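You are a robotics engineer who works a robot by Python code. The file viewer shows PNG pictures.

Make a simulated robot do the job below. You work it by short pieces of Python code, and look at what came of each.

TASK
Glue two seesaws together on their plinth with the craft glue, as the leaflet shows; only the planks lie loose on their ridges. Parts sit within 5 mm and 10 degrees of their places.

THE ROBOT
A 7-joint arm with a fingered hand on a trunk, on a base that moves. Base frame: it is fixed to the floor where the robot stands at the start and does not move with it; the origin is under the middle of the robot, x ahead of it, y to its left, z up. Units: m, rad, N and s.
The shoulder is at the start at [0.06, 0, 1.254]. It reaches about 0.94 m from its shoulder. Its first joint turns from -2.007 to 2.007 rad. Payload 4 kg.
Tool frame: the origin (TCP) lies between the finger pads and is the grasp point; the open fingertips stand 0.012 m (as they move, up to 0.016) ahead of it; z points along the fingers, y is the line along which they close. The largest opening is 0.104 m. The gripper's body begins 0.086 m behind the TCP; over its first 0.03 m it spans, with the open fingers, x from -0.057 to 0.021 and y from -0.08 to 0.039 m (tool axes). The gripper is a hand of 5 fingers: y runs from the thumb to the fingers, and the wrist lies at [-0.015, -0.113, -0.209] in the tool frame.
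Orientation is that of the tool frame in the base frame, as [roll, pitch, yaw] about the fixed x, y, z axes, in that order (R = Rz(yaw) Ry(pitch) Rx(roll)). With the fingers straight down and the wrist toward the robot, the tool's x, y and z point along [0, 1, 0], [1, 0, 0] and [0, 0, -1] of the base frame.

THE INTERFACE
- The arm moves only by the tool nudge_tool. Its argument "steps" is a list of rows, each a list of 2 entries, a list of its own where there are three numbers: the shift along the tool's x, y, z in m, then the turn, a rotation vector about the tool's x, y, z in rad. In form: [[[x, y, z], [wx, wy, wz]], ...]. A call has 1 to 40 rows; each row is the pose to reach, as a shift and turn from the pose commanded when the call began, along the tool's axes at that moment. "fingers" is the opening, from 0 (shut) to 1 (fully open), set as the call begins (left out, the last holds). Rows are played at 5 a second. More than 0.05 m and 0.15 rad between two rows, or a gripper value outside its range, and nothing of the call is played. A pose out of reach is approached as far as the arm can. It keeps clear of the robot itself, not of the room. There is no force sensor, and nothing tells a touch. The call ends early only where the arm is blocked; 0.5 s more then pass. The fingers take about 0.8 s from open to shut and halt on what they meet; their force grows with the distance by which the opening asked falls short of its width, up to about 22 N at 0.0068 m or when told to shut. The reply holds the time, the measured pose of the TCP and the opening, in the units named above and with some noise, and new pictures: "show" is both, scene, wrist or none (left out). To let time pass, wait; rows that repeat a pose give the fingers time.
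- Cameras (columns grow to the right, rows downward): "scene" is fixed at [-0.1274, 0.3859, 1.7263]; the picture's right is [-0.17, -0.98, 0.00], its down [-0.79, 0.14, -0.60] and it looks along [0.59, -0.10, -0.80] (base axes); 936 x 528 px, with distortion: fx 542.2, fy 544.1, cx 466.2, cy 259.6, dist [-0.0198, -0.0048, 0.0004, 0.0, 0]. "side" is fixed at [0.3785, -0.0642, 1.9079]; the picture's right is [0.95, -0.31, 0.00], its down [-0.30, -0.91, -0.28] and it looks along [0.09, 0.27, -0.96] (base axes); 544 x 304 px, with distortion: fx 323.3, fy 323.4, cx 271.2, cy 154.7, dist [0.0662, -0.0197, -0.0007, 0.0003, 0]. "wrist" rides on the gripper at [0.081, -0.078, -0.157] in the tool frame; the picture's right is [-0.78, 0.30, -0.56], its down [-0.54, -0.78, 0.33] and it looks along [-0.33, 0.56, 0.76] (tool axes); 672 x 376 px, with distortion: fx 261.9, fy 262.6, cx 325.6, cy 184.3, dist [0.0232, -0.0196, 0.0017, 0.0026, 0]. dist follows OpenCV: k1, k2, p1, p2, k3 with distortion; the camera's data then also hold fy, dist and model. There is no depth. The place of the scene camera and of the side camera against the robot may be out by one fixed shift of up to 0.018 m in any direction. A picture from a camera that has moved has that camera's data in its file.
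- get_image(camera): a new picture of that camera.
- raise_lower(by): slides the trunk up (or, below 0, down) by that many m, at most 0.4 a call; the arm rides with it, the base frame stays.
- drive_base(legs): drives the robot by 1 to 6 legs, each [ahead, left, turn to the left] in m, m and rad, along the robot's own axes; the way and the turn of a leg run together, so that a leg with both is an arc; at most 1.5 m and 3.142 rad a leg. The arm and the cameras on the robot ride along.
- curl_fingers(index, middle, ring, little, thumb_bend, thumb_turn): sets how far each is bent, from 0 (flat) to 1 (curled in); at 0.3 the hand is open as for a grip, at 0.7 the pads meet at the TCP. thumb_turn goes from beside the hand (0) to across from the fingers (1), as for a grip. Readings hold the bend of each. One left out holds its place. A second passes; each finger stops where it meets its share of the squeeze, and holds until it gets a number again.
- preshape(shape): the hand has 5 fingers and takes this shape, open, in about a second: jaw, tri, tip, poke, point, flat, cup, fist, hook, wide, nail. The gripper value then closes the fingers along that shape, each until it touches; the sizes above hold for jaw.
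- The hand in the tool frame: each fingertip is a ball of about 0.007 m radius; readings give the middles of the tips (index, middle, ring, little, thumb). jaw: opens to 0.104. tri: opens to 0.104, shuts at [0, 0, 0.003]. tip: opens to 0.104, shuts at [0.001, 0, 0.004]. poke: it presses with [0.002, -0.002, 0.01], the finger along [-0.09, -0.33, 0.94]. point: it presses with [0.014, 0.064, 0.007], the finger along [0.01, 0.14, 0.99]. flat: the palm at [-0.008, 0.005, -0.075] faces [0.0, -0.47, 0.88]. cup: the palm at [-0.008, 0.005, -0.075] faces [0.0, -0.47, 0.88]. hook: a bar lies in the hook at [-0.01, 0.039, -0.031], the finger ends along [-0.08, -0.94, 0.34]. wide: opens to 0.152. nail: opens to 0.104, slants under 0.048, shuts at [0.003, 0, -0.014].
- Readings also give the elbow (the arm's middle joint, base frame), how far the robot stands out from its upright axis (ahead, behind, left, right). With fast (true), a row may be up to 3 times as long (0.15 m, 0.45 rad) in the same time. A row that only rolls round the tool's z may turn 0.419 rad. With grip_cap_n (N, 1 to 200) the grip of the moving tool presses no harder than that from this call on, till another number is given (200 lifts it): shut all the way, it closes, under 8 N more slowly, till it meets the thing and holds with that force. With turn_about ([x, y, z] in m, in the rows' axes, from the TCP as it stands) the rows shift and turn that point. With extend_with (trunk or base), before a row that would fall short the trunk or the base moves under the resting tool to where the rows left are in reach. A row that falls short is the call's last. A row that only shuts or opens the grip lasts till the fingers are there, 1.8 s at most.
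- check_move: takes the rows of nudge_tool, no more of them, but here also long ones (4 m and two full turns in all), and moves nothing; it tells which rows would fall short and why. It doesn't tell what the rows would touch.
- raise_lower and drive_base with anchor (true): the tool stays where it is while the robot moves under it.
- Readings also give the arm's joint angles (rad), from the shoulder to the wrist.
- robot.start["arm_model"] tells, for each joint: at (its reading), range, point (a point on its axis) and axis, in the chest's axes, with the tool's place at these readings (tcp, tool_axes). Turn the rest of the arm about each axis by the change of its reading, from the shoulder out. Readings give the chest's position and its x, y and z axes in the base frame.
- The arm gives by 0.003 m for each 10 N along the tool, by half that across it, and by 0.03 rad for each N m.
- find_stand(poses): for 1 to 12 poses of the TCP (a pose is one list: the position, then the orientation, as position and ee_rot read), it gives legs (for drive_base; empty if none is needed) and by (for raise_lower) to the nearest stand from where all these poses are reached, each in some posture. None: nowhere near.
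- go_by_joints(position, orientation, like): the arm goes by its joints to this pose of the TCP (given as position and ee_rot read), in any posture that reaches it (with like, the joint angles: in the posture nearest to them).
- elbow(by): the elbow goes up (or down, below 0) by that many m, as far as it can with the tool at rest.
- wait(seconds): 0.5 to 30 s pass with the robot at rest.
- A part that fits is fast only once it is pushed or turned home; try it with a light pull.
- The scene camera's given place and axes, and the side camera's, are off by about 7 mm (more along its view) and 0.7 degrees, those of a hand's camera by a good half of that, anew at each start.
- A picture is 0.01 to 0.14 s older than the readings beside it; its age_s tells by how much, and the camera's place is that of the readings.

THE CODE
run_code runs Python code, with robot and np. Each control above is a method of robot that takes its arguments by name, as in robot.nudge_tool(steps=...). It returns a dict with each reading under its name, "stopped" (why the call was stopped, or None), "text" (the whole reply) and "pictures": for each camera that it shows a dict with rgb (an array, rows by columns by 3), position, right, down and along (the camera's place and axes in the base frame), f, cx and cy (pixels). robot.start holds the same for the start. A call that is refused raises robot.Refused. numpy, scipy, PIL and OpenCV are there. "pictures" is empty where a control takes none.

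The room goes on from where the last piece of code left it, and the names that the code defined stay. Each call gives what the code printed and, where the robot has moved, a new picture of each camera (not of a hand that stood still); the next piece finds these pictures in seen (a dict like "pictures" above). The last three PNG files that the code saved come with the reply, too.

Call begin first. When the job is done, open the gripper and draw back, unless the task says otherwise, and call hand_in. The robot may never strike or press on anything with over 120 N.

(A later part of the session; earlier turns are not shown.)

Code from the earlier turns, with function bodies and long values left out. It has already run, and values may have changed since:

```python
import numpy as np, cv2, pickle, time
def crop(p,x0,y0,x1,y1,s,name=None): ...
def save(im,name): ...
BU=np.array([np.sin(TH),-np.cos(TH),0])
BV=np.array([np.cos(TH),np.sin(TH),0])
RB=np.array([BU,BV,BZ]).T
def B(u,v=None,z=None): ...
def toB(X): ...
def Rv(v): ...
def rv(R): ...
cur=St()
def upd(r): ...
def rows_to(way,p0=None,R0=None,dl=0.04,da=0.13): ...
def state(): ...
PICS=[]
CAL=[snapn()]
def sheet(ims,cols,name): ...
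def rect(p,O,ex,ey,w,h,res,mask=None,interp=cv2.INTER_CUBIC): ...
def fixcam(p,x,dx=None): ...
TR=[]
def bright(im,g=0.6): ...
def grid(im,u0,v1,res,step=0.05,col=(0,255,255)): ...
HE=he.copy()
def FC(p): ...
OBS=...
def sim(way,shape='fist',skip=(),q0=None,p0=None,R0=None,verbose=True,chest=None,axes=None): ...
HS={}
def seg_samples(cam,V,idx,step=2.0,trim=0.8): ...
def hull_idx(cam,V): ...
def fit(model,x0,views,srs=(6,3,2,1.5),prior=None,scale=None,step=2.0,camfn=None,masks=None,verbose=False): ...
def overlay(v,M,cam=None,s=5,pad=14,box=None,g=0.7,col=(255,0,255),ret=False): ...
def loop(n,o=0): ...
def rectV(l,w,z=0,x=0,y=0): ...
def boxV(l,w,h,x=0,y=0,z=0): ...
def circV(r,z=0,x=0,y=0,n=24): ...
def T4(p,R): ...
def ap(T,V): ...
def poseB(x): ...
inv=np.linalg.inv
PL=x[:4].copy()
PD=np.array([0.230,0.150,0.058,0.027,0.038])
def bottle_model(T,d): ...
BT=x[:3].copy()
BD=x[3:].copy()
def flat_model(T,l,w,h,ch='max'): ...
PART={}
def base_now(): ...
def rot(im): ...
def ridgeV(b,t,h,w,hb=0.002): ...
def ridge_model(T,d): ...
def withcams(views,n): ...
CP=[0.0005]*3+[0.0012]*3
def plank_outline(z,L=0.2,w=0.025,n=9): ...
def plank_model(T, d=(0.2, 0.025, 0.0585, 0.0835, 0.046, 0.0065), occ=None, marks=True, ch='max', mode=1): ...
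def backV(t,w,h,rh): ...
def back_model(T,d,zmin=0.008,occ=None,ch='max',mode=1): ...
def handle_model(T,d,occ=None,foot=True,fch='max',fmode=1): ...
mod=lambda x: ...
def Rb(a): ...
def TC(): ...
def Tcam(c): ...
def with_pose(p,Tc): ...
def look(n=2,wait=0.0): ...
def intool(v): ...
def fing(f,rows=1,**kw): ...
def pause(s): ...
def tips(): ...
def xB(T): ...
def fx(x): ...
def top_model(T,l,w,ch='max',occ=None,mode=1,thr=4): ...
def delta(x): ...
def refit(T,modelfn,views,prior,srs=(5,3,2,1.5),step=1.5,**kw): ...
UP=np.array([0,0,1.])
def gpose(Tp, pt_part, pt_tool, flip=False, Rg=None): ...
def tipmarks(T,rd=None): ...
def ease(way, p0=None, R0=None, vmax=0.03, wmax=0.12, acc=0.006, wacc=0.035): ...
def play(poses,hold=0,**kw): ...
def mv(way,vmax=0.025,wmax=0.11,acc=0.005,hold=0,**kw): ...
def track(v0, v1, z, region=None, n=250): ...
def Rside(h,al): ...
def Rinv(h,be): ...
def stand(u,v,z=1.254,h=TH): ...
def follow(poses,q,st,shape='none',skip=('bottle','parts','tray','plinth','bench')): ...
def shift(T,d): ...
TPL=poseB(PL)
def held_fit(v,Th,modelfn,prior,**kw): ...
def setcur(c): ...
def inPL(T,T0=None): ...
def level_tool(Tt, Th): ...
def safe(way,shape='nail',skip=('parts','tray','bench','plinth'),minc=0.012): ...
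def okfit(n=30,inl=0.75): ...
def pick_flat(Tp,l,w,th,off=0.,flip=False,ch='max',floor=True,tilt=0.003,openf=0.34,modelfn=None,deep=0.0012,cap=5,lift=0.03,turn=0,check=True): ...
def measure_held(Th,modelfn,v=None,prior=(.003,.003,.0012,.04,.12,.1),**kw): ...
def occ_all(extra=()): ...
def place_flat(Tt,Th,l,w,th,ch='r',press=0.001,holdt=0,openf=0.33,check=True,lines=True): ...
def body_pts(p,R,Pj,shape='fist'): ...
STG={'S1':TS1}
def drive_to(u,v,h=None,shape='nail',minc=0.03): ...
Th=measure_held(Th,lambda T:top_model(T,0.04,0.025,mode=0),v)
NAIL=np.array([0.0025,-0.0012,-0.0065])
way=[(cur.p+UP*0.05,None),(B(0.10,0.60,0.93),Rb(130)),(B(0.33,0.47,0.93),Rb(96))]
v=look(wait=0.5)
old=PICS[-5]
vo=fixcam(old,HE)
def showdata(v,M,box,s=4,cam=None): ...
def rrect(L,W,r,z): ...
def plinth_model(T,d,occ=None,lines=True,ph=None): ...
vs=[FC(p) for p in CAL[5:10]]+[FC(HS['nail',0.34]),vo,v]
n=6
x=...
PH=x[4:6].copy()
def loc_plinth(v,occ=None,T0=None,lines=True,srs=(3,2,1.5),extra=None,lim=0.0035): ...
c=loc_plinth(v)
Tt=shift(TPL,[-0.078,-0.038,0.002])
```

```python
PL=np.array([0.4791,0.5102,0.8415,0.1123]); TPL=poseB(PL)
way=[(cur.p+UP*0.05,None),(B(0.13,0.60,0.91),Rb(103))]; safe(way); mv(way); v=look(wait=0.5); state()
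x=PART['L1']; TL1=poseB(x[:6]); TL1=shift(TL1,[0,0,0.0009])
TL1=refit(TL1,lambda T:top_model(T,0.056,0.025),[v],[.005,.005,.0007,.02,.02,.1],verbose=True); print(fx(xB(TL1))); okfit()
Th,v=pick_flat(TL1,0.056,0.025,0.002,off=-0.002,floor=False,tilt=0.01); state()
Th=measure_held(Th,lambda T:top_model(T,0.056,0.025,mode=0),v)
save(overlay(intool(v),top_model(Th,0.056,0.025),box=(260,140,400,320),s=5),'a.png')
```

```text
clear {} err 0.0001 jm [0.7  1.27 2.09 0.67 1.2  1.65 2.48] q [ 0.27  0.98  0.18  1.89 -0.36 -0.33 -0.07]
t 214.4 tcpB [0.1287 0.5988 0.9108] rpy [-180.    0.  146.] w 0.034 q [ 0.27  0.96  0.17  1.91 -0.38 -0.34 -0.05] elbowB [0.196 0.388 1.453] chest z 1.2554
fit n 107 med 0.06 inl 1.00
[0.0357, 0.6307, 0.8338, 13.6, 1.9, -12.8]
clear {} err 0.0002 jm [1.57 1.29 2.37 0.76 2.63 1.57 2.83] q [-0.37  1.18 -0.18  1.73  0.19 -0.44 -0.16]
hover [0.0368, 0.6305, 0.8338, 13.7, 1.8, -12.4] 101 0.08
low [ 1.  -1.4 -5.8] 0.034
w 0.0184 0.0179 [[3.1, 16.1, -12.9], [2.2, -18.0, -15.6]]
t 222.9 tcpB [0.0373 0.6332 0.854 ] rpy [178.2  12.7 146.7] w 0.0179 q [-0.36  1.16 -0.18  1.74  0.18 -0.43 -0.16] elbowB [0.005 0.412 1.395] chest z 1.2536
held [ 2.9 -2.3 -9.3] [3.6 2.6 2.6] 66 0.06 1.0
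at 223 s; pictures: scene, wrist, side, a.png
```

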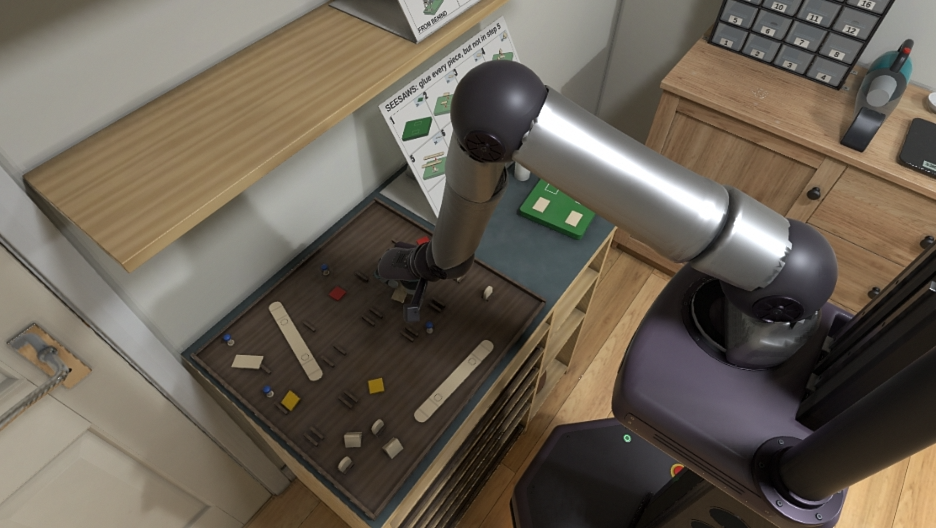

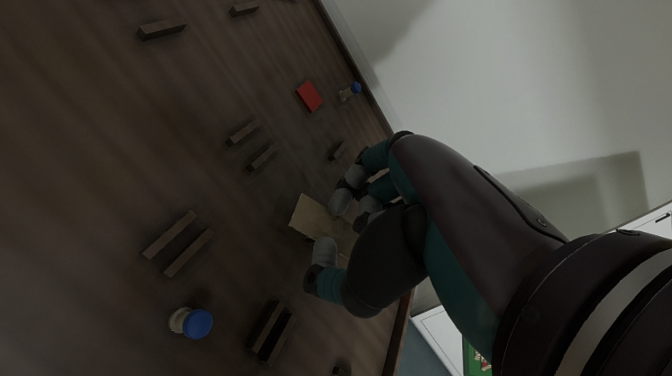

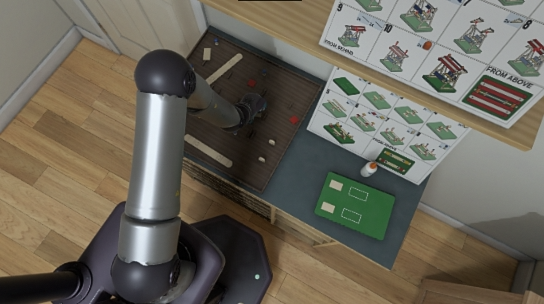

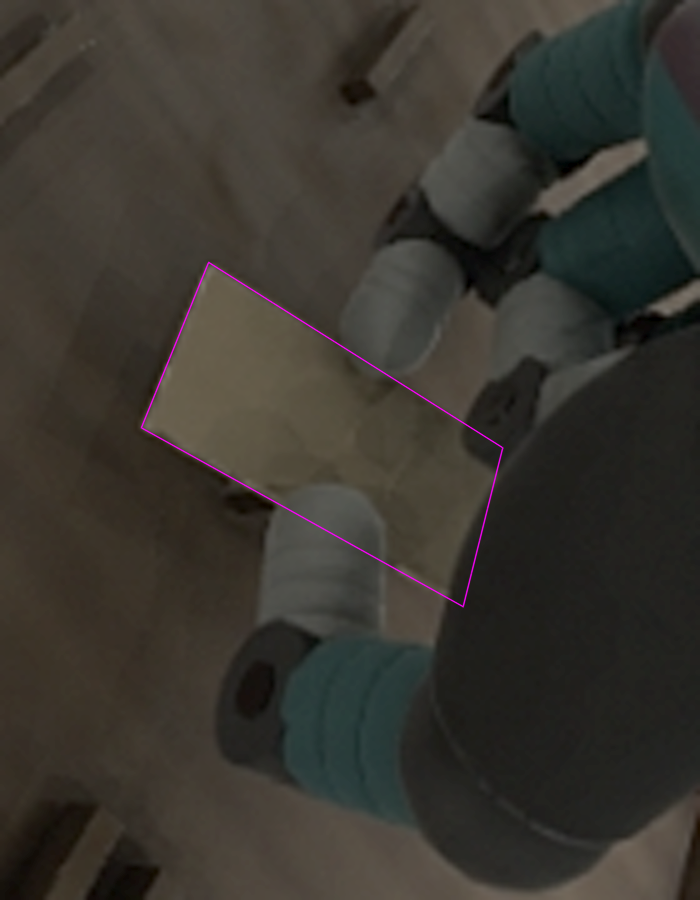

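```python
way=[(cur.p+UP*0.05,None),(B(0.30,0.50,0.93),Rb(96)),(B(0.50,0.47,0.92),Rb(96))]; safe(way); mv(way)
STG['L1'],c=place_flat(shift(TPL,[0.076,-0.038,0.002]),Th,0.056,0.025,0.002); state()
way=[(cur.p+UP*0.06,None),(B(0.25,0.50,0.95),Rb(80)),(B(0.12,0.56,0.95),Rb(60))]; safe(way); mv(way)
drive_to(-0.30,0.055); state()
TL2=shift(poseB(PART['L2'][:6]),[0,0,0.0012])
p,R=gpose(TL2,[0,0,-0.002],NAIL); print(toB(R[:,1])); sim([(p+UP*0.07,R),(p,R)],'nail',('parts','tray','bench'))
```

```text
clear {} err 0.0001 jm [0.86 1.19 2.26 0.58 0.89 1.45 2.05] q [ 1.08  1.04  0.09  1.58 -1.97 -0.56  0.95]
clear {} err 0.0001 jm [0.92 1.4  2.53 1.16 0.88 1.34 1.93] q [ 1.04  1.28 -0.02  1.26 -1.96 -0.64  1.03]
held [ 2.7 -2.1 -9.3] [3.3 3.  2.8] 64 0.07 1.0
above [76.2, -38.0, 5.6, -0.0, 3.5, 2.9]
down [77.6, -37.6, 2.9, -0.1, 3.3, 2.7] t 235.4
placed [77.8, -38.1, 2.1, 1.1, 0.1, 0.0] 99 1.0 t 238.4
t 238.4 tcpB [0.562  0.4827 0.8639] rpy [-179.7    0.3  136.8] w 0.035 q [ 1.04  1.25 -0.02  1.29 -1.95 -0.64  1.02] elbowB [0.408 0.277 1.364] chest z 1.2543
clear {'bottle': 0.074} err 0.0002 jm [0.91 1.09 2.23 0.45 0.87 1.32 1.89] q [-0.43  0.85 -0.34  2.06  0.74 -0.29  0.02]
base [-0.303  0.062  0.749]
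t 248.0 tcpB [-0.3031  0.5685  0.9474] rpy [-180.     0.1  103.6] w 0.035 q [-0.41  0.84 -0.32  2.07  0.7  -0.3   0.04] elbowB [-0.405  0.358  1.487] chest z 1.2532
[ 0.8718  0.4898 -0.0072]
clear {'shelf': 0.077, 'wall': 0.047} err 0.0002 jm [1.18 0.88 1.27 0.69 1.75 1.13 2.  ] q [-0.5   1.83 -1.29  0.83  0.92  0.85  1.  ]
at 248 s; pictures: scene, wrist, side
```

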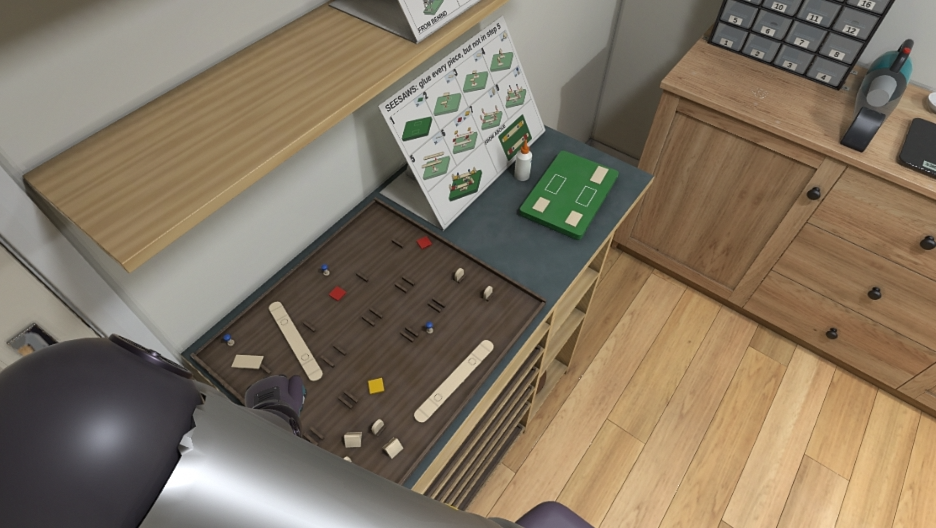

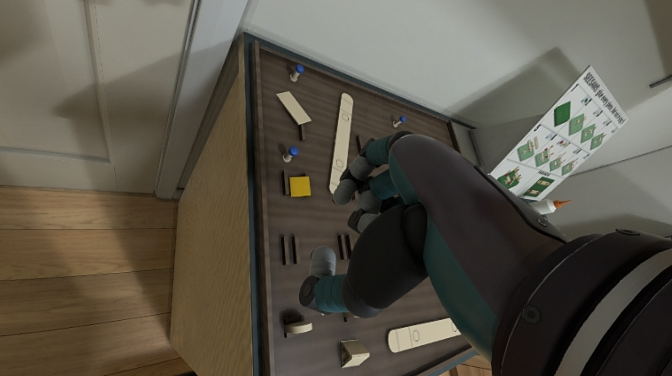

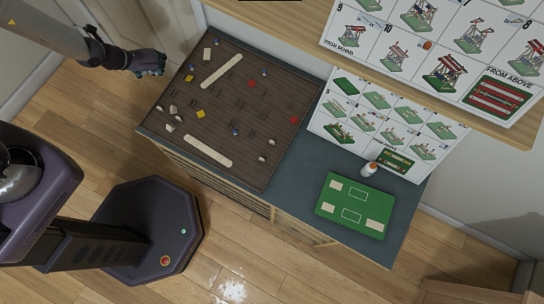

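```python
way=[(B(-0.23,0.70,0.91),Rb(45))]; safe(way); mv(way); v2=look(wait=0.5); state()
TL2=refit(TL2,lambda T:top_model(T,0.056,0.025),[v2,FC(TR[5])],[.005,.005,.0007,.02,.03,.1],verbose=True); print(fx(xB(TL2))); okfit()
Th,v=pick_flat(TL2,0.056,0.025,0.002,off=0.002,floor=False,tilt=0.01); state()
Th=measure_held(Th,lambda T:top_model(T,0.056,0.025,mode=0),v)
save(overlay(intool(v),top_model(Th,0.056,0.025),box=(260,140,400,320),s=5),'a.png')
```

```text
clear {'shelf': 0.071} err 0.0001 jm [1.41 1.21 1.75 0.67 1.84 1.77 2.81] q [-0.54  1.3  -0.82  1.52  1.02  0.23  0.19]
t 251.0 tcpB [-0.2306  0.7001  0.9107] rpy [-179.9    0.1   88.5] w 0.035 q [-0.53  1.28 -0.79  1.53  0.98  0.21  0.21] elbowB [-0.471  0.411  1.352] chest z 1.2532
fit n 162 med 0.17 inl 0.91
[-0.2475, 0.7685, 0.8317, -60.2, 0.5, -8.2]
clear {'shelf': 0.067, 'wall': 0.048} err 0.0002 jm [1.33 0.94 1.31 0.85 1.89 1.15 2.02] q [-0.53  1.77 -1.25  0.89  0.85  0.84  0.98]
hover [-0.2473, 0.7684, 0.8328, -60.3, 0.3, -8.7] 105 0.03
low [-0.   0.1 -6.4] 0.035
w 0.0198 0.0193 [[3.7, 17.4, -13.6], [3.6, -18.6, -15.3]]
t 259.6 tcpB [-0.2437  0.7653  0.8539] rpy [179.9   8.7  72.9] w 0.0193 q [-0.52  1.74 -1.22  0.89  0.82  0.85  0.98] elbowB [-0.472  0.418  1.196] chest z 1.2523
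held [ 5.4 -1.3 -8.2] [-0.8 -1.3 -0. ] 71 0.09 0.99
at 260 s; pictures: scene, wrist, side, a.png
```

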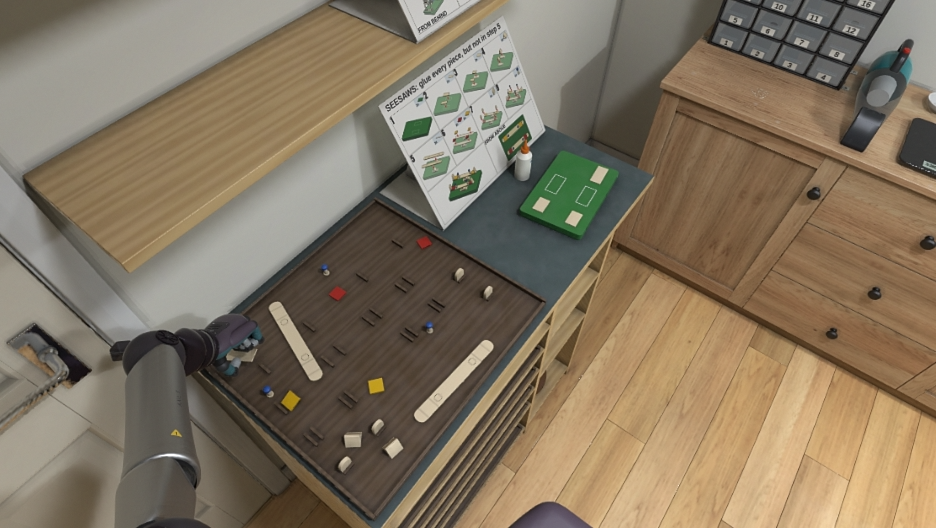

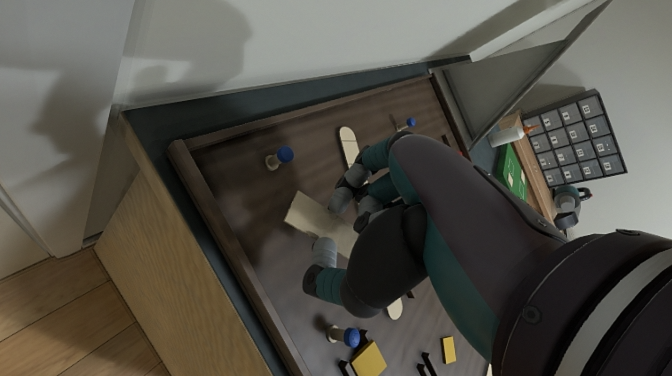

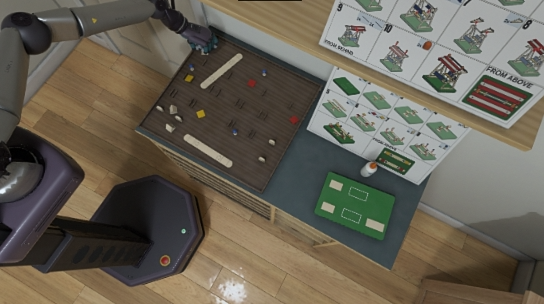

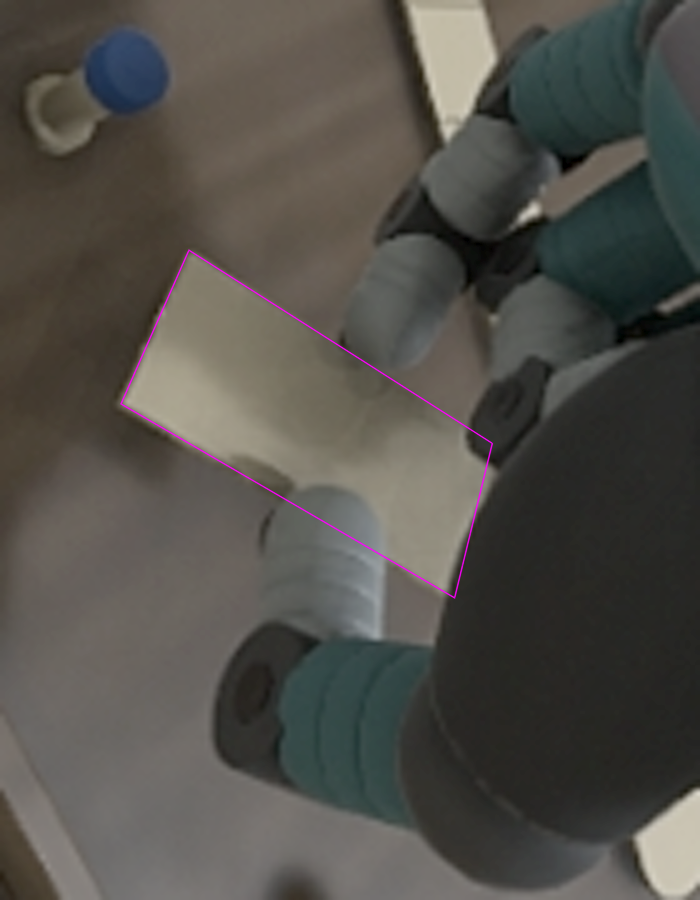

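```python
way=[(cur.p+UP*0.06,None),(B(-0.25,0.62,0.96),Rb(85))]; safe(way); mv(way)
drive_to(0.2,-0.09); state()
way=[(B(0.50,0.48,0.94),Rb(96))]; safe(way); mv(way)
STG['L2'],c=place_flat(shift(TPL,[0.076,0.038,0.002]),Th,0.056,0.025,0.002); state()
way=[(cur.p+UP*0.05,None),(B(0.55,0.52,0.95),Rb(80))]; safe(way); mv(way); v=look(wait=0.5)
c=loc_plinth(v); print(loc_plinth.d)
for k,l in(('S1',.04),('S2',.04),('L1',.056),('L2',.056)):
    try: STG[k]=refit(STG[k],lambda T:top_model(T,l,0.025,ch='r'),[c],[.003,.003,.0003,.002,.002,.1]); print(k,inPL(STG[k]),fit.n)
    except Exception as e: print(k,e)
```

```text
clear {'shelf': 0.051, 'wall': 0.045} err 0.0001 jm [1.31 1.02 1.33 0.72 1.89 1.13 2.06] q [ 0.35  0.83  0.24  1.94  0.31 -0.27 -0.48]
base [ 0.21  -0.089  0.759]
t 267.4 tcpB [0.2569 0.4699 0.9603] rpy [-179.9   -0.3  128.5] w 0.0187 q [ 0.33  0.84  0.22  1.94  0.26 -0.27 -0.42] elbowB [0.292 0.22  1.493] chest z 1.2564
clear {} err 0.0 jm [0.83 1.17 1.89 0.74 2.54 1.76 2.26] q [ 1.12  1.18  0.68  1.47 -0.32  0.22 -0.74]
clear {'bottle': 0.043} err 0.0002 jm [0.87 1.15 1.83 0.84 2.51 1.55 2.12] q [ 0.97  1.55  0.73  0.88 -0.35  0.44 -0.88]
held [ 5.2 -2.2 -8.4] [ 0.7 -6.2  0.6] 81 0.06 0.95
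above [76.1, 38.4, 6.1, -0.0, 0.6, -6.3]
down [76.1, 37.8, 2.7, -0.1, 0.6, -6.3] t 276.9
placed [76.6, 38.7, 2.2, -0.0, 0.1, 0.0] 101 1.0 t 279.7
t 279.7 tcpB [0.5553 0.5587 0.8648] rpy [-179.9    0.2  138.9] w 0.0349 q [ 0.98  1.53  0.72  0.91 -0.33  0.42 -0.87] elbowB [0.5   0.168 1.27 ] chest z 1.2567
clear {'bottle': 0.049} err 0.0001 jm [0.97 1.24 1.86 0.91 2.54 1.56 2.17] q [ 0.95  1.16  0.48  1.3  -0.25  0.2  -0.45]
[-0.0002  0.0014  0.0005]
S1 [-77.0, 38.0, 2.0, -0.6, 0.1, -0.0] 114
S2 [-77.9, -41.3, 1.7, -0.3, 0.0, -0.0] 144
L1 [78.0, -37.9, 2.2, 0.9, 0.1, 0.0] 103
L2 [76.6, 38.8, 2.3, -0.3, 0.1, 0.0] 87
at 283 s; pictures: scene, wrist, side
```

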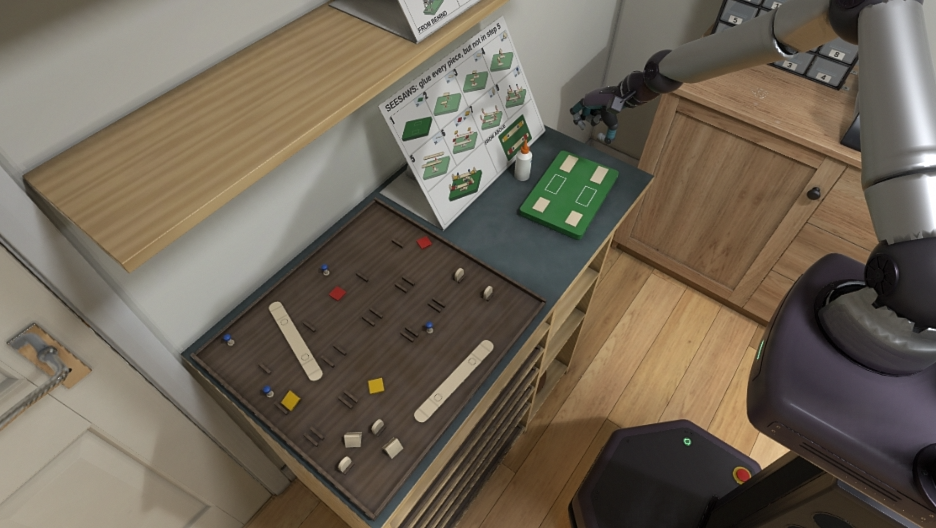

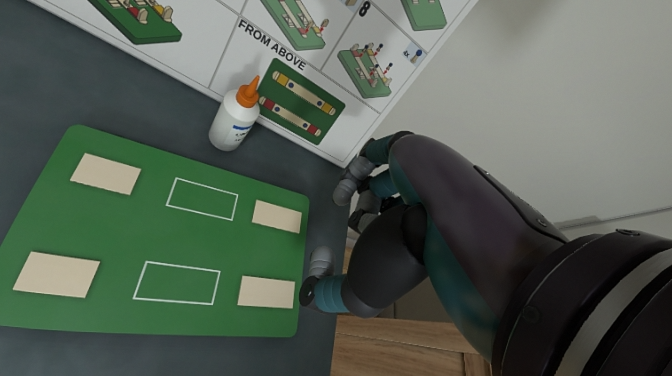

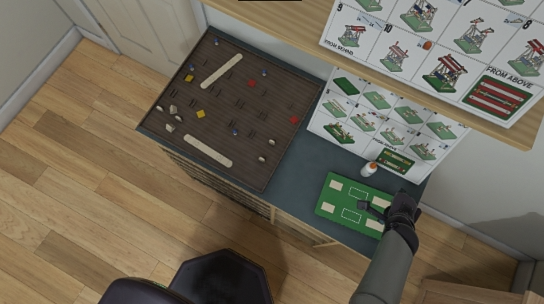

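```python
def bot_model(T,occ=None,body=True):
    M=bottle_model(T,BD)
    for m in M: m['occ']=m['occ']+list(occ or [])
    return M if body else M[1:]
TBH=poseB([*BT,0]); TBH=refit(TBH,bot_model,[c],[.003,.003,.0005,.001,.001,1e-4],srs=(4,3,2),step=1.2,verbose=True); print(fx(xB(TBH)))
upd(robot.preshape(shape='tri')); fing(0.58); print(cur.w,cur.r['fingertips'])
RBH=Rb(95); pb=TBH[:3,3]+UP*0.062
way=[(B(0.50,0.56,0.99),RBH),(pb+UP*0.085,RBH)]; safe(way,'jaw',skip=('parts','bottle'),minc=0.0); mv(way); v=look(wait=0.5); state()
TB=refit(TBH,bot_model,[v],[.003,.003,.0005,.001,.001,1e-4],srs=(4,3,2),step=1.2,verbose=True); print(fx(xB(TB)))
save(overlay(v,bot_model(TB)+tipmarks(T4(pb,RBH)),box=(220,130,400,330),s=5),'a.png')
```

```text
fit n 126 med 0.20 inl 0.93
[0.4689, 0.6362, 0.8192, -0.0, 0.0, -0.0]
0.0598 [[0.0082, 0.037, 0.0034], [-0.0089, 0.0382, 0.0039], [-0.0247, -0.0067, -0.0547], [-0.0361, -0.0078, -0.0615], [0.0001, -0.0365, 0.0026]]
clear {'leaflet': 0.044} err 0.0 jm [1.   1.39 1.92 0.89 2.58 1.54 2.36] q [ 0.73  1.31  0.59  0.92 -0.28  0.46 -0.57]
t 288.6 tcpB [0.467  0.6367 0.9683] rpy [179.8   0.1 138.2] w 0.06 q [ 0.73  1.3   0.59  0.94 -0.27  0.46 -0.58] elbowB [0.434 0.221 1.346] chest z 1.2569
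fit n 107 med 0.11 inl 0.97
[0.4692, 0.6349, 0.819, -0.0, 0.0, -0.0]
at 289 s; pictures: scene, wrist, side, a.png
```

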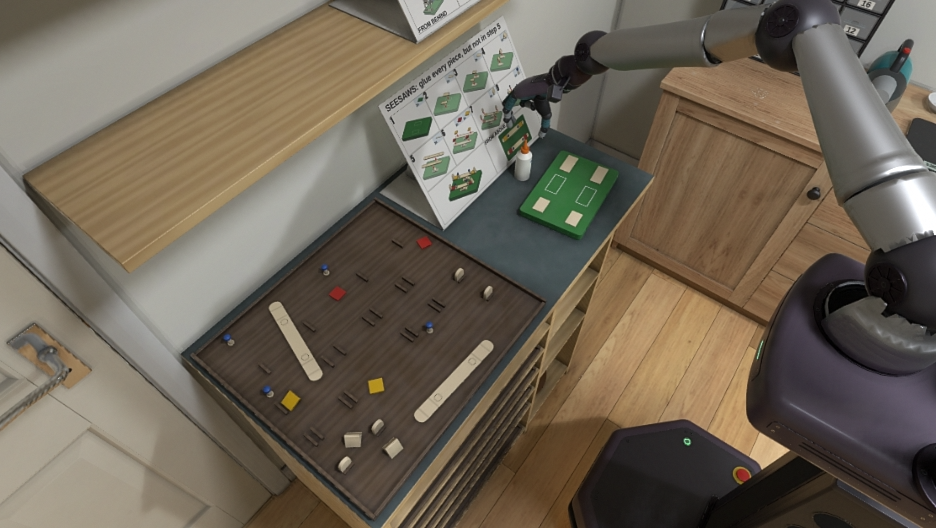

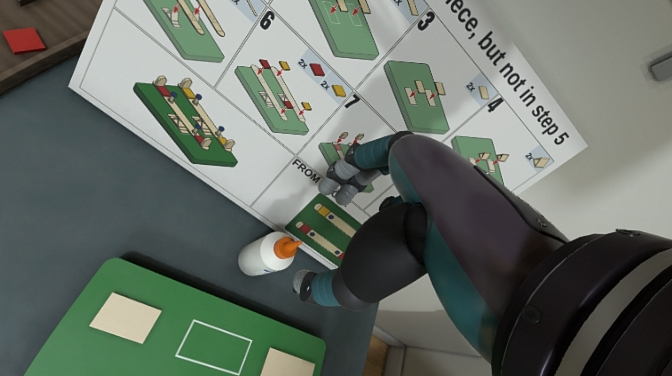

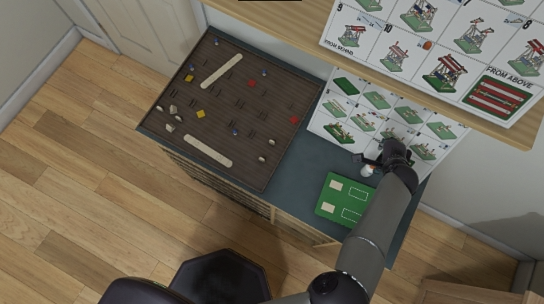

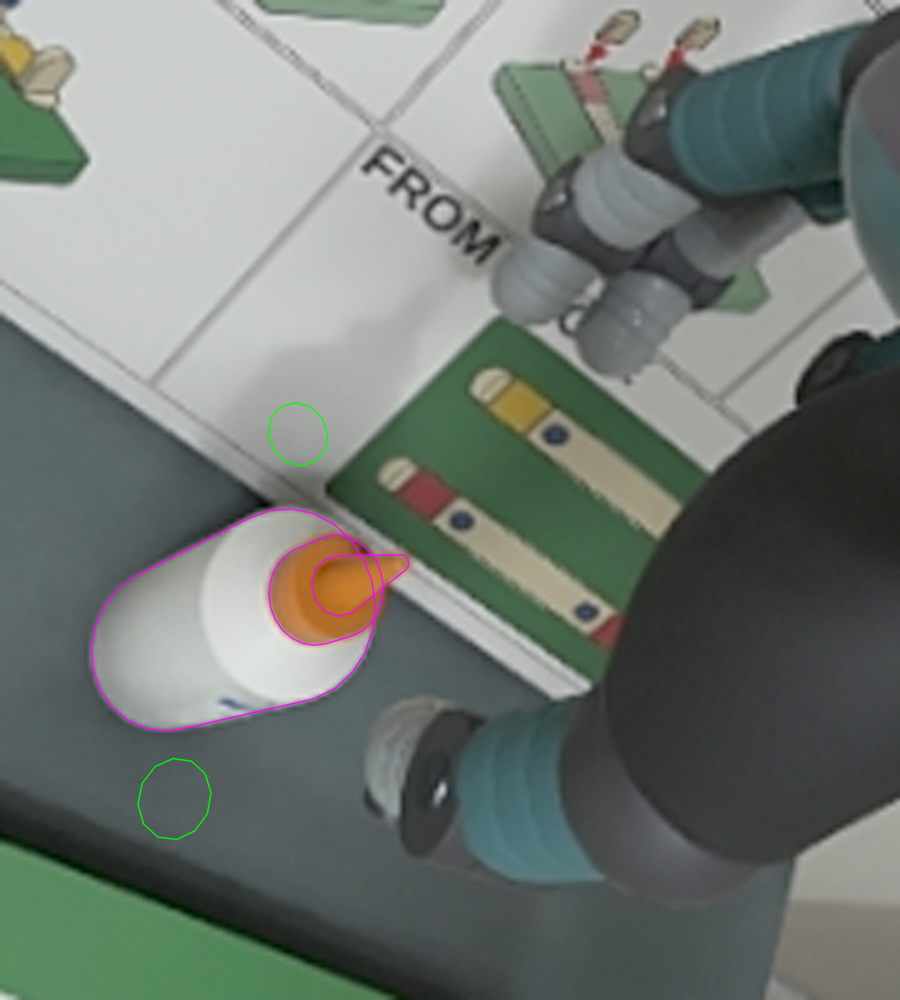

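```python
pb=TB[:3,3]+UP*0.062+RBH@np.array([0,0.0005,0])
mv([(pb+UP*0.02,RBH,0.012)]); v=look()
TB=refit(TB,bot_model,[v],[.003,.003,.0005,.001,.001,1e-4],srs=(3,2),step=1.2,verbose=True); print(fx(xB(TB))); okfit(30,0.6)
pb=TB[:3,3]+UP*0.062+RBH@np.array([0,0.0005,0])
mv([(pb,RBH,0.006)]); va=look(); fing(0,grip_cap_n=4); print(cur.w,cur.r['fingertips']); vb=look(); zpick=cur.p[2]
mv([(cur.p+UP*0.03,None,0.008)]); vc=look(); print(cur.w)
ThB=inv(T4(pb,RBH))@TB
ThB=refit(ThB,bot_model,[intool(vc)],[.003,.003,.002,.05,.05,1e-4],srs=(3,2),step=1.2,verbose=True); print(ThB[:3,3],ThB[:3,2])
sheet([bright(crop(x,240,140,400,320,4)) for x in(va,vb)]+[overlay(intool(vc),bot_model(ThB),box=(240,140,400,320),s=4)],3,'a.png')
```

```text
fit n 144 med 0.15 inl 0.96
[0.4686, 0.6345, 0.8187, -0.0, 0.0, -0.0]
0.0299 [[0.0084, 0.0207, 0.0037], [-0.008, 0.0212, 0.0036], [-0.0244, -0.0068, -0.0579], [-0.0363, -0.0078, -0.0638], [0.0005, -0.0239, 0.0025]]
0.0301
fit n 80 med 0.06 inl 0.99
[-0.0005 -0.0019  0.0624] [ 0.0257  0.0068 -0.9996]
at 295 s; pictures: scene, wrist, side, a.png
```

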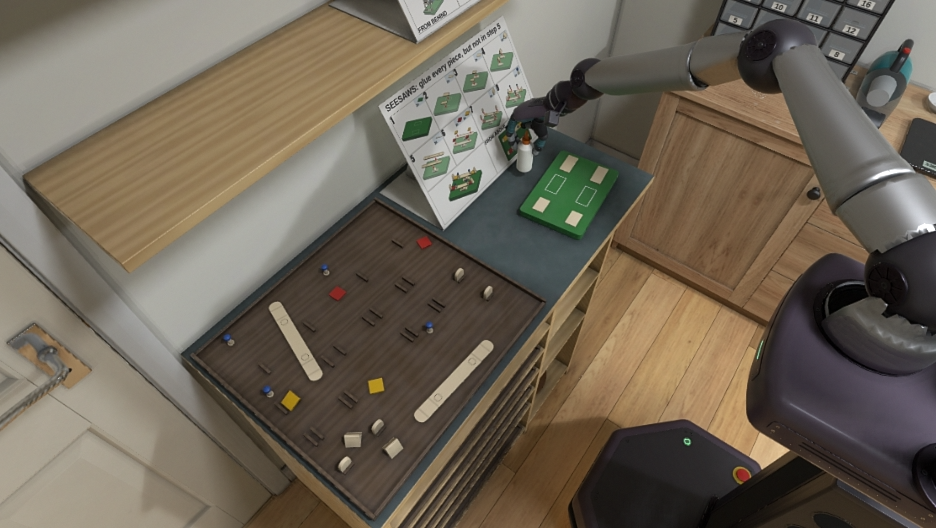

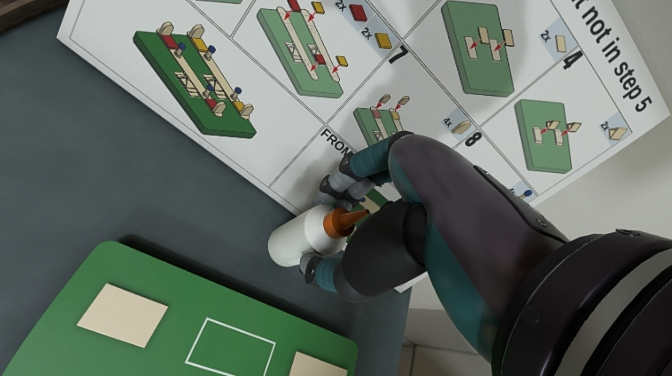

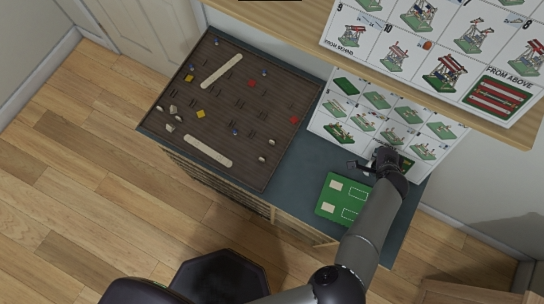

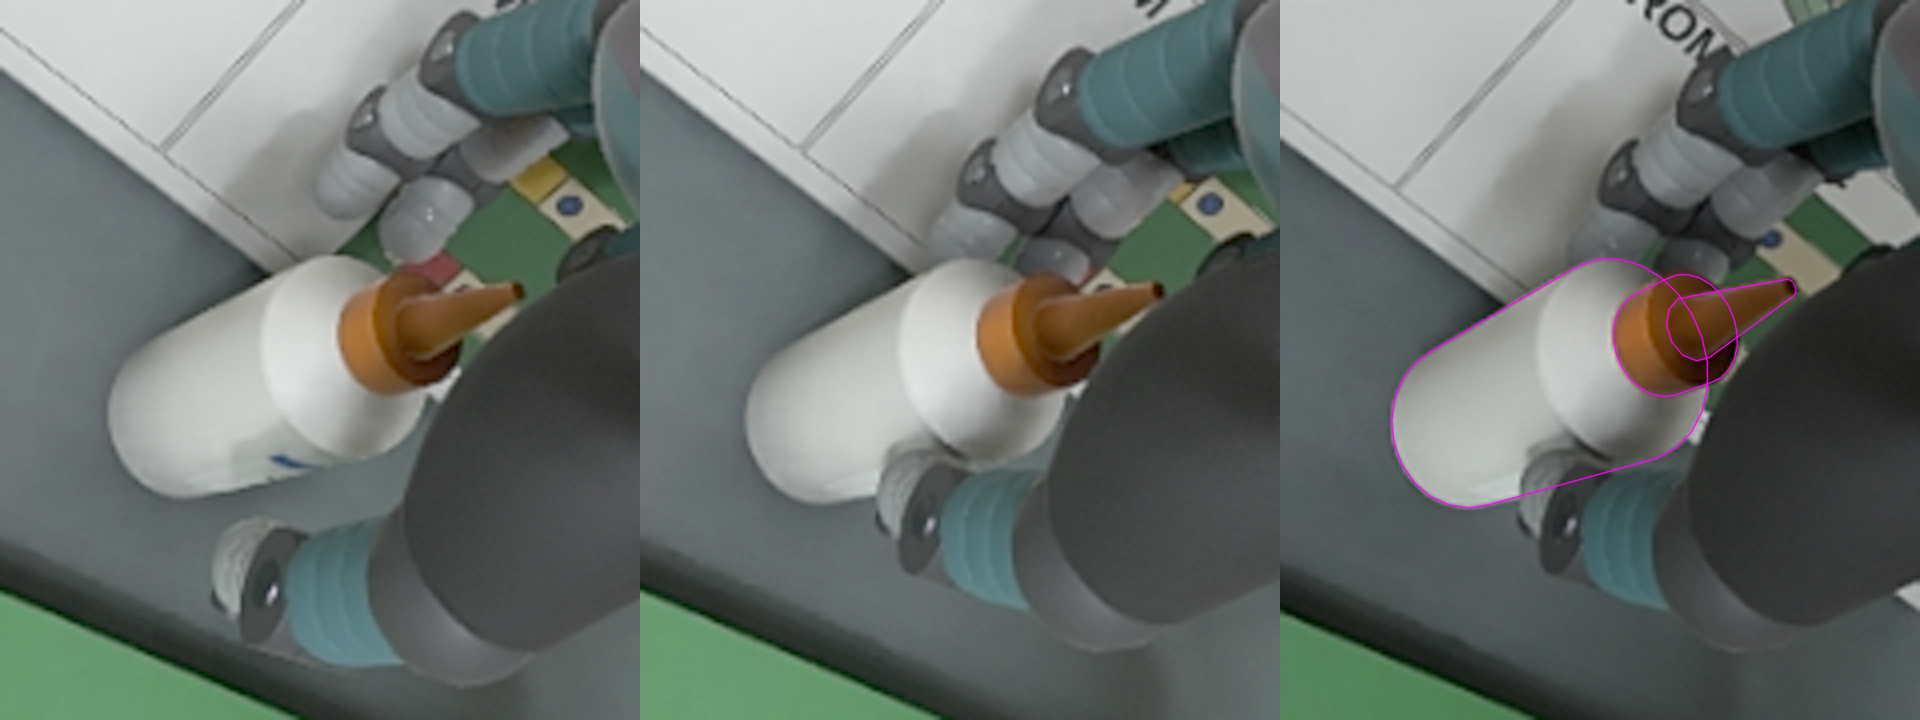

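```python
AL=18; HG=0.046
def Rglue(phi,tau,a=None,tip=None):
    a=np.array([np.cos(np.radians(AL)),0,-np.sin(np.radians(AL))]) if a is None else a
    e=TC()[:3,3]-a*(TC()[:3,3]@a); e/=np.linalg.norm(e)
    d=B(np.cos(np.radians(phi)),np.sin(np.radians(phi)),0)
    R0=np.array([-UP,d,np.cross(-UP,d)]).T@np.array([a,e,np.cross(a,e)])
    return Rv(np.cross(d,UP)*np.radians(tau))@R0
way=[(cur.p+UP*0.02,None),(B(0.33,0.58,0.94),RBH),(B(0.275,0.42,0.93),RBH)]; safe(way,'jaw',skip=('parts','bottle'),minc=0.015); mv(way,vmax=0.02); v=look(wait=0.5); state()
im=bright(rect(v,B(0.15,0.50,0.821),BU,-BV,0.25,0.15,0.0003)[0]); save(grid(im,0.15,0.50,0.0003,0.01),'a.png')
st=dict(chest=np.array(cur.r['chest position']),axes=cur.r['chest axes'])
an=np.array([np.cos(np.radians(AL)),0,-np.sin(np.radians(AL))])
for h in(100,112,125):
    Rs=Rside(h,AL); pp=B(0.275,0.42,0.820+HG); Rg=Rglue(-110,40)
    poses=[(B(0.29,0.40,1.03),Rb(95)),(pp+UP*0.13-Rs[:,2]*0.05,Rs),(pp-Rs[:,2]*0.05,Rs),(pp,Rs),(pp+UP*0.12,Rs),(B(0.44,0.49,1.0),Rg),(ap(TPL,[[0,0.038,0.003]])[0]-Rg@an*0.065,Rg),(ap(TPL,[[-0.088,-0.038,0.003]])[0]-Rg@an*0.065,Rg)]
    print(h,np.degrees(np.linalg.norm(rv(Rs.T@Rg))))
    for o in follow(poses,cur.q,st): print('  ',*o)
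    print(robot.check_move(steps=rows_to(poses,dl=0.5,da=3))['text'])
```

```text
clear {'leaflet': 0.027} err 0.0 jm [1.24 1.22 1.99 0.62 2.59 1.57 2.4 ] q [ 0.52  0.91  0.29  2.03 -0.17 -0.37 -0.32]
t 301.1 tcpB [0.2752 0.4214 0.9296] rpy [179.9  -0.1 138.1] w 0.03 q [ 0.54  0.91  0.3   2.04 -0.17 -0.37 -0.33] elbowB [0.35  0.206 1.47 ] chest z 1.2559
100 178.7964396203689
   0.246 0.0 0.51 4 [0.73, 0.6, 0.47, 2.14, -0.23, -0.14, -0.26] [0.34, 0.12, 1.54]
   0.257 0.0 0.19 6 [1.11, 1.69, 0.73, 2.36, -0.33, -1.81, 0.36] [0.52, 0.13, 1.21]
   0.384 0.0 0.2 6 [1.04, 1.93, 0.53, 2.02, -0.49, -1.77, 0.52] [0.49, 0.14, 1.13]
   0.335 0.0 0.28 6 [0.98, 1.96, 0.63, 1.89, -0.43, -1.68, 0.5] [0.48, 0.15, 1.12]
   0.343 0.0 0.27 6 [1.04, 1.75, 0.8, 2.2, -0.29, -1.74, 0.34] [0.51, 0.15, 1.19]
   0.259 0.0 0.12 2 [1.49, 2.59, 1.78, 1.98, 0.18, -0.97, 1.87] [0.39, -0.01, 0.96]
   0.143 0.0 0.12 2 [1.21, 2.49, 1.9, 1.43, 0.15, -0.59, 1.95] [0.41, 0.05, 0.98]
   0.161 0.002 0.0 2 [1.59, 2.71, 1.55, 1.8, -0.06, -0.73, 1.99] [0.36, -0.03, 0.94]
every row is in reach
fingertips at the last pose, as now bent (base frame): [[0.648, 0.061, 0.878], [0.653, 0.065, 0.893], [0.594, 0.058, 0.935], [0.592, 0.061, 0.948], [0.647, 0.021, 0.902]]
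112 177.10182375933195
   0.246 0.0 0.51 4 [0.73, 0.6, 0.47, 2.14, -0.23, -0.14, -0.26] [0.34, 0.12, 1.54]
   0.257 0.0 0.28 4 [1.39, 1.66, 0.71, 2.36, -0.55, -1.39, 0.27] [0.55, 0.04, 1.23]
   0.372 0.0 0.35 4 [1.33, 1.91, 0.52, 2.02, -0.78, -1.38, 0.42] [0.53, 0.05, 1.14]
   0.326 0.0 0.64 6 [1.23, 1.98, 0.63, 1.91, -0.71, -1.34, 0.38] [0.51, 0.08, 1.12]
   0.334 0.0 0.43 4 [1.29, 1.77, 0.79, 2.22, -0.5, -1.37, 0.21] [0.54, 0.07, 1.19]
   0.244 0.0 0.43 4 [0.43, 0.97, 0.02, 1.98, -0.17, -0.93, -1.69] [0.33, 0.23, 1.45]
   0.143 0.0 0.76 4 [0.44, 1.35, 0.02, 1.43, -0.21, -0.77, -1.64] [0.35, 0.28, 1.33]
   0.161 0.0 0.86 4 [0.36, 1.29, 0.04, 1.8, -0.07, -1.06, -1.74] [0.33, 0.29, 1.35]
every row is in reach
fingertips at the last pose, as now bent (base frame): [[0.648, 0.061, 0.878], [0.653, 0.065, 0.893], [0.594, 0.058, 0.935], [0.592, 0.061, 0.948], [0.647, 0.021, 0.902]]
125 172.6912199449259
   0.246 0.0 0.51 4 [0.73, 0.6, 0.47, 2.14, -0.23, -0.14, -0.26] [0.34, 0.12, 1.54]
   0.256 0.0 0.28 1 [1.68, 1.68, 0.8, 2.29, -0.71, -0.85, 0.2] [0.56, -0.06, 1.22]
   0.353 0.0 0.27 1 [1.68, 1.97, 0.63, 1.97, -1.07, -0.82, 0.36] [0.53, -0.06, 1.12]
   0.312 0.0 0.34 1 [1.56, 2.07, 0.7, 1.88, -0.99, -0.84, 0.28] [0.52, -0.02, 1.09]
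   0.32 0.0 0.39 1 [1.56, 1.84, 0.86, 2.19, -0.65, -0.89, 0.08] [0.55, -0.02, 1.16]
   0.239 0.0 0.43 1 [0.5, 0.97, 0.09, 1.98, -0.16, -0.92, -1.75] [0.35, 0.23, 1.45]
   0.143 0.0 0.76 4 [0.49, 1.35, 0.09, 1.43, -0.22, -0.76, -1.71] [0.37, 0.27, 1.33]
   0.161 0.0 0.86 4 [0.42, 1.29, 0.11, 1.8, -0.08, -1.06, -1.81] [0.35, 0.28, 1.35]
every row is in reach
fingertips at the last pose, as now bent (base frame): [[0.648, 0.061, 0.878], [0.653, 0.065, 0.893], [0.594, 0.058, 0.935], [0.592, 0.061, 0.948], [0.647, 0.021, 0.902]]
at 301 s; pictures: scene, wrist, side, a.png
```

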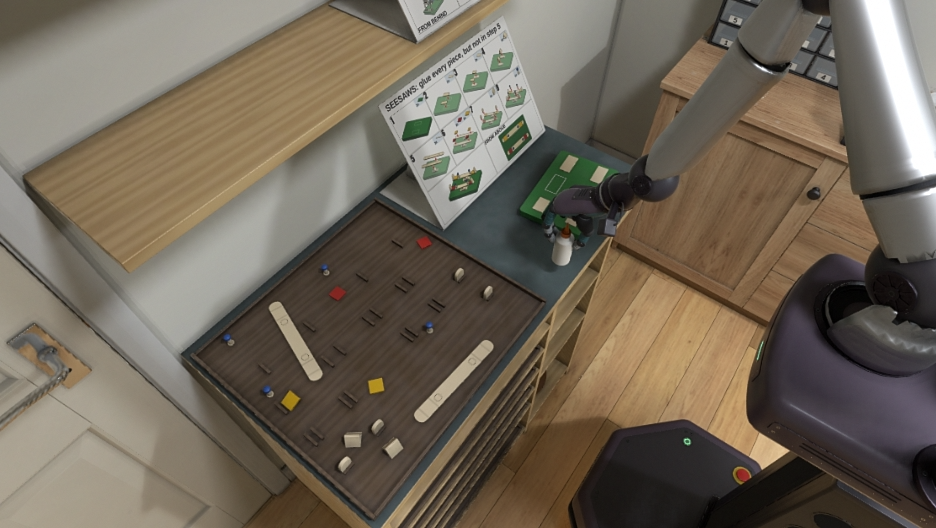

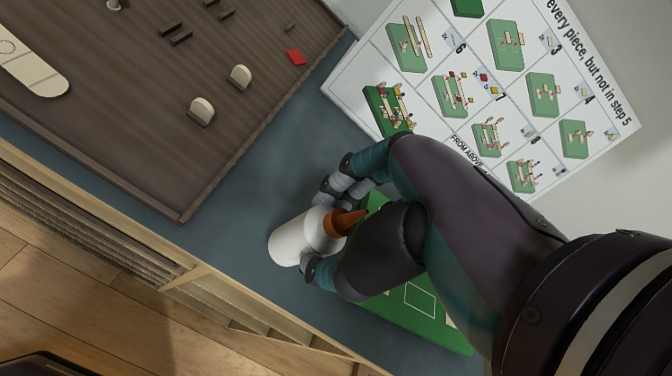

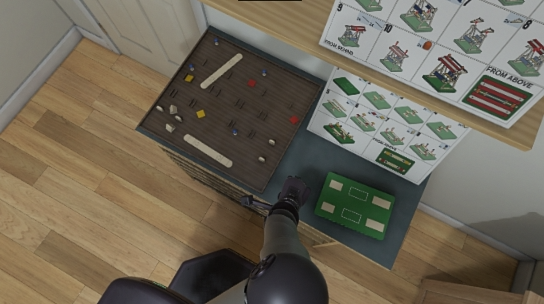

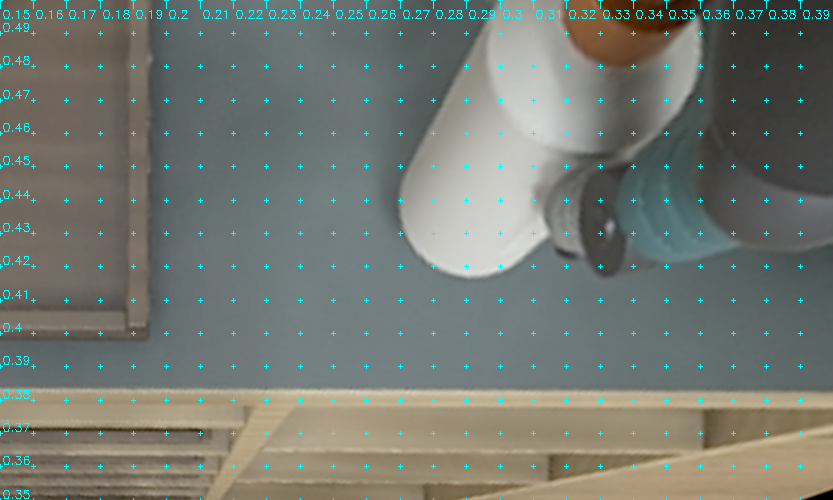

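```python
ThB=refit(ThB,bot_model,[intool(v)],[.003,.003,.002,.05,.05,1e-4],srs=(3,2),step=1.2,verbose=True); print(ThB[:3,3],ThB[:3,2])
ZB=0.8192
def upright(Th,R):
    # turn tool orientation R so that the held thing's axis is vertical
    a=R@Th[:3,2]; w=np.cross(a,UP); return Rv(w/np.linalg.norm(w)*np.arcsin(np.linalg.norm(w)))@R
PARK=B(0.275,0.423,ZB)
R=upright(ThB,RBH); p=PARK-R@ThB[:3,3]
mv([(p+UP*0.008,R,0.01)]); v=look(); print(toB(cur.p-p),cur.p[2]-zpick)
mv([(p-UP*0.001,R,0.003)],hold=1); print(cur.dev)
fing(0.58); mv([(cur.p+UP*0.09,None,0.012)]); v=look(wait=0.5)
TB=refit(T4(PARK,RB),bot_model,[v],[.003,.003,.0005,.001,.001,1e-4],srs=(4,3,2),step=1.2,verbose=True); print(fx(xB(TB)))
OBS['bottle']=((0.275,0.423,0.875),(0.018,0.018,0.057),None)
save(overlay(v,bot_model(TB),s=5,pad=25),'a.png')
```

```text
fit n 85 med 0.08 inl 1.00
[-0.0005 -0.0019  0.0623] [ 0.03    0.0036 -0.9995]
[-0.0003  0.      0.0079] 0.007665372673013926
[-0.0006 -0.0008  0.0001]
fit n 103 med 0.16 inl 0.92
[0.2744, 0.4214, 0.8189, 0.0, 0.0, 0.0]
at 308 s; pictures: scene, wrist, side, a.png
```

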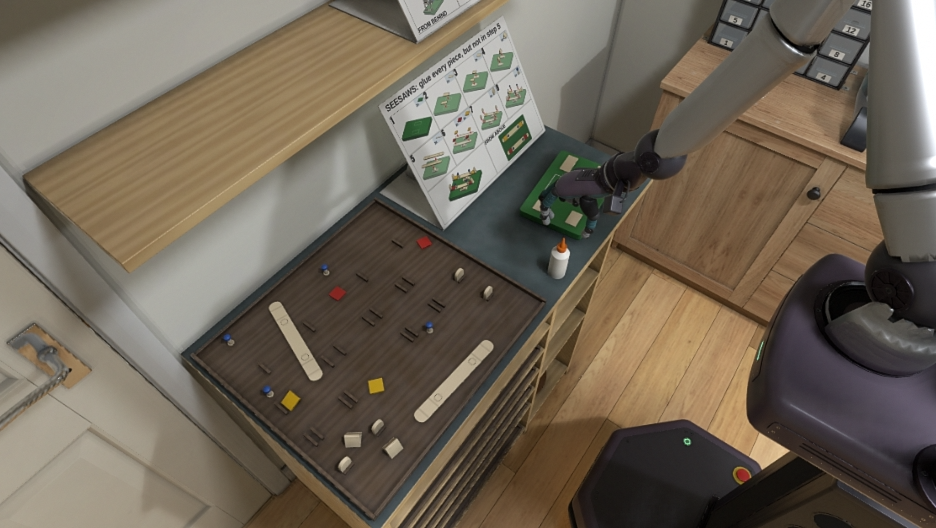

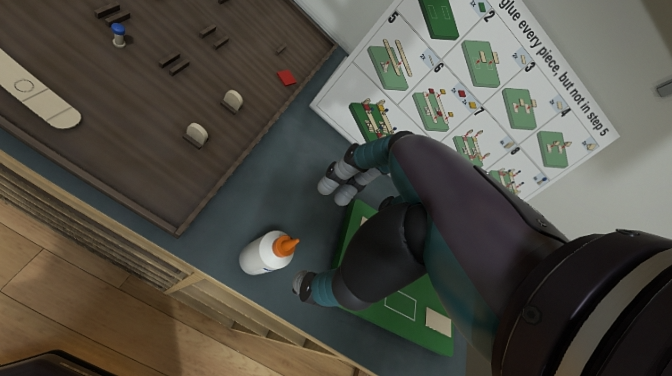

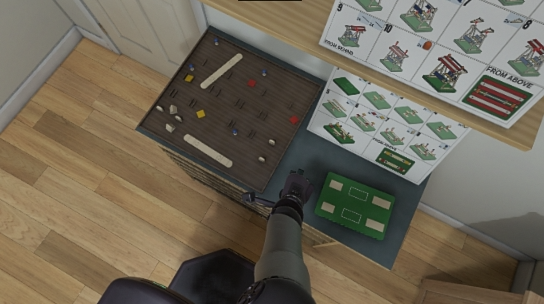

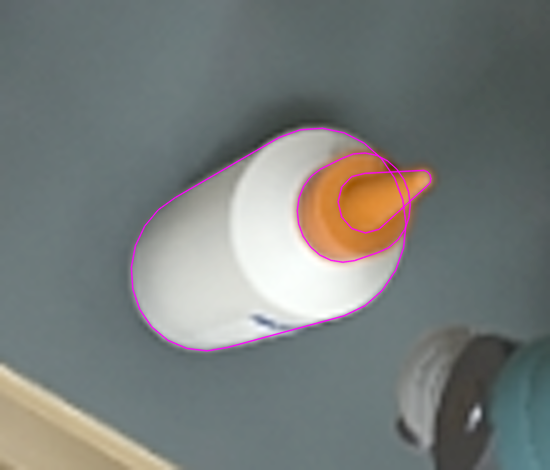

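```python
HB=110; RS=Rside(HB,AL); FW=B(np.cos(np.radians(HB)),np.sin(np.radians(HB)),0)
def side_tcp(TB): return TB[:3,3]+UP*HG-RS@np.array([0,-0.0012,0.003])
pp=side_tcp(TB)
way=[(B(0.30,0.39,1.02),None),(pp-FW*0.055+UP*0.12,RS),(pp-FW*0.055+UP*0.02,RS)]
safe(way,'nail',skip=('parts',),minc=0.008); mv(way); v=look(wait=0.5); state()
TB=refit(TB,bot_model,[v],[.003,.003,.001,.001,.001,1e-4],srs=(4,3,2),step=1.2,verbose=True); print(fx(xB(TB)))
save(overlay(v,bot_model(TB),s=4,pad=60),'a.png')
```

```text
clear {'bench': 0.05, 'plinth': 0.075, 'bottle': 0.043} err 0.0 jm [0.51 0.75 1.85 0.3  2.05 0.61 2.65] q [ 1.41  1.95  0.53  2.05 -0.81 -1.38  0.35]
t 315.8 tcpB [0.2959 0.3685 0.8871] rpy [179.5 -72.1  63.5] w 0.0609 q [ 1.26  1.88  0.48  2.05 -0.73 -1.49  0.46] elbowB [0.525 0.075 1.15 ] chest z 1.2555
fit n 161 med 0.20 inl 0.91
[0.274, 0.4245, 0.8199, -0.0, -0.0, -0.1]
at 316 s; pictures: scene, wrist, side, a.png
```

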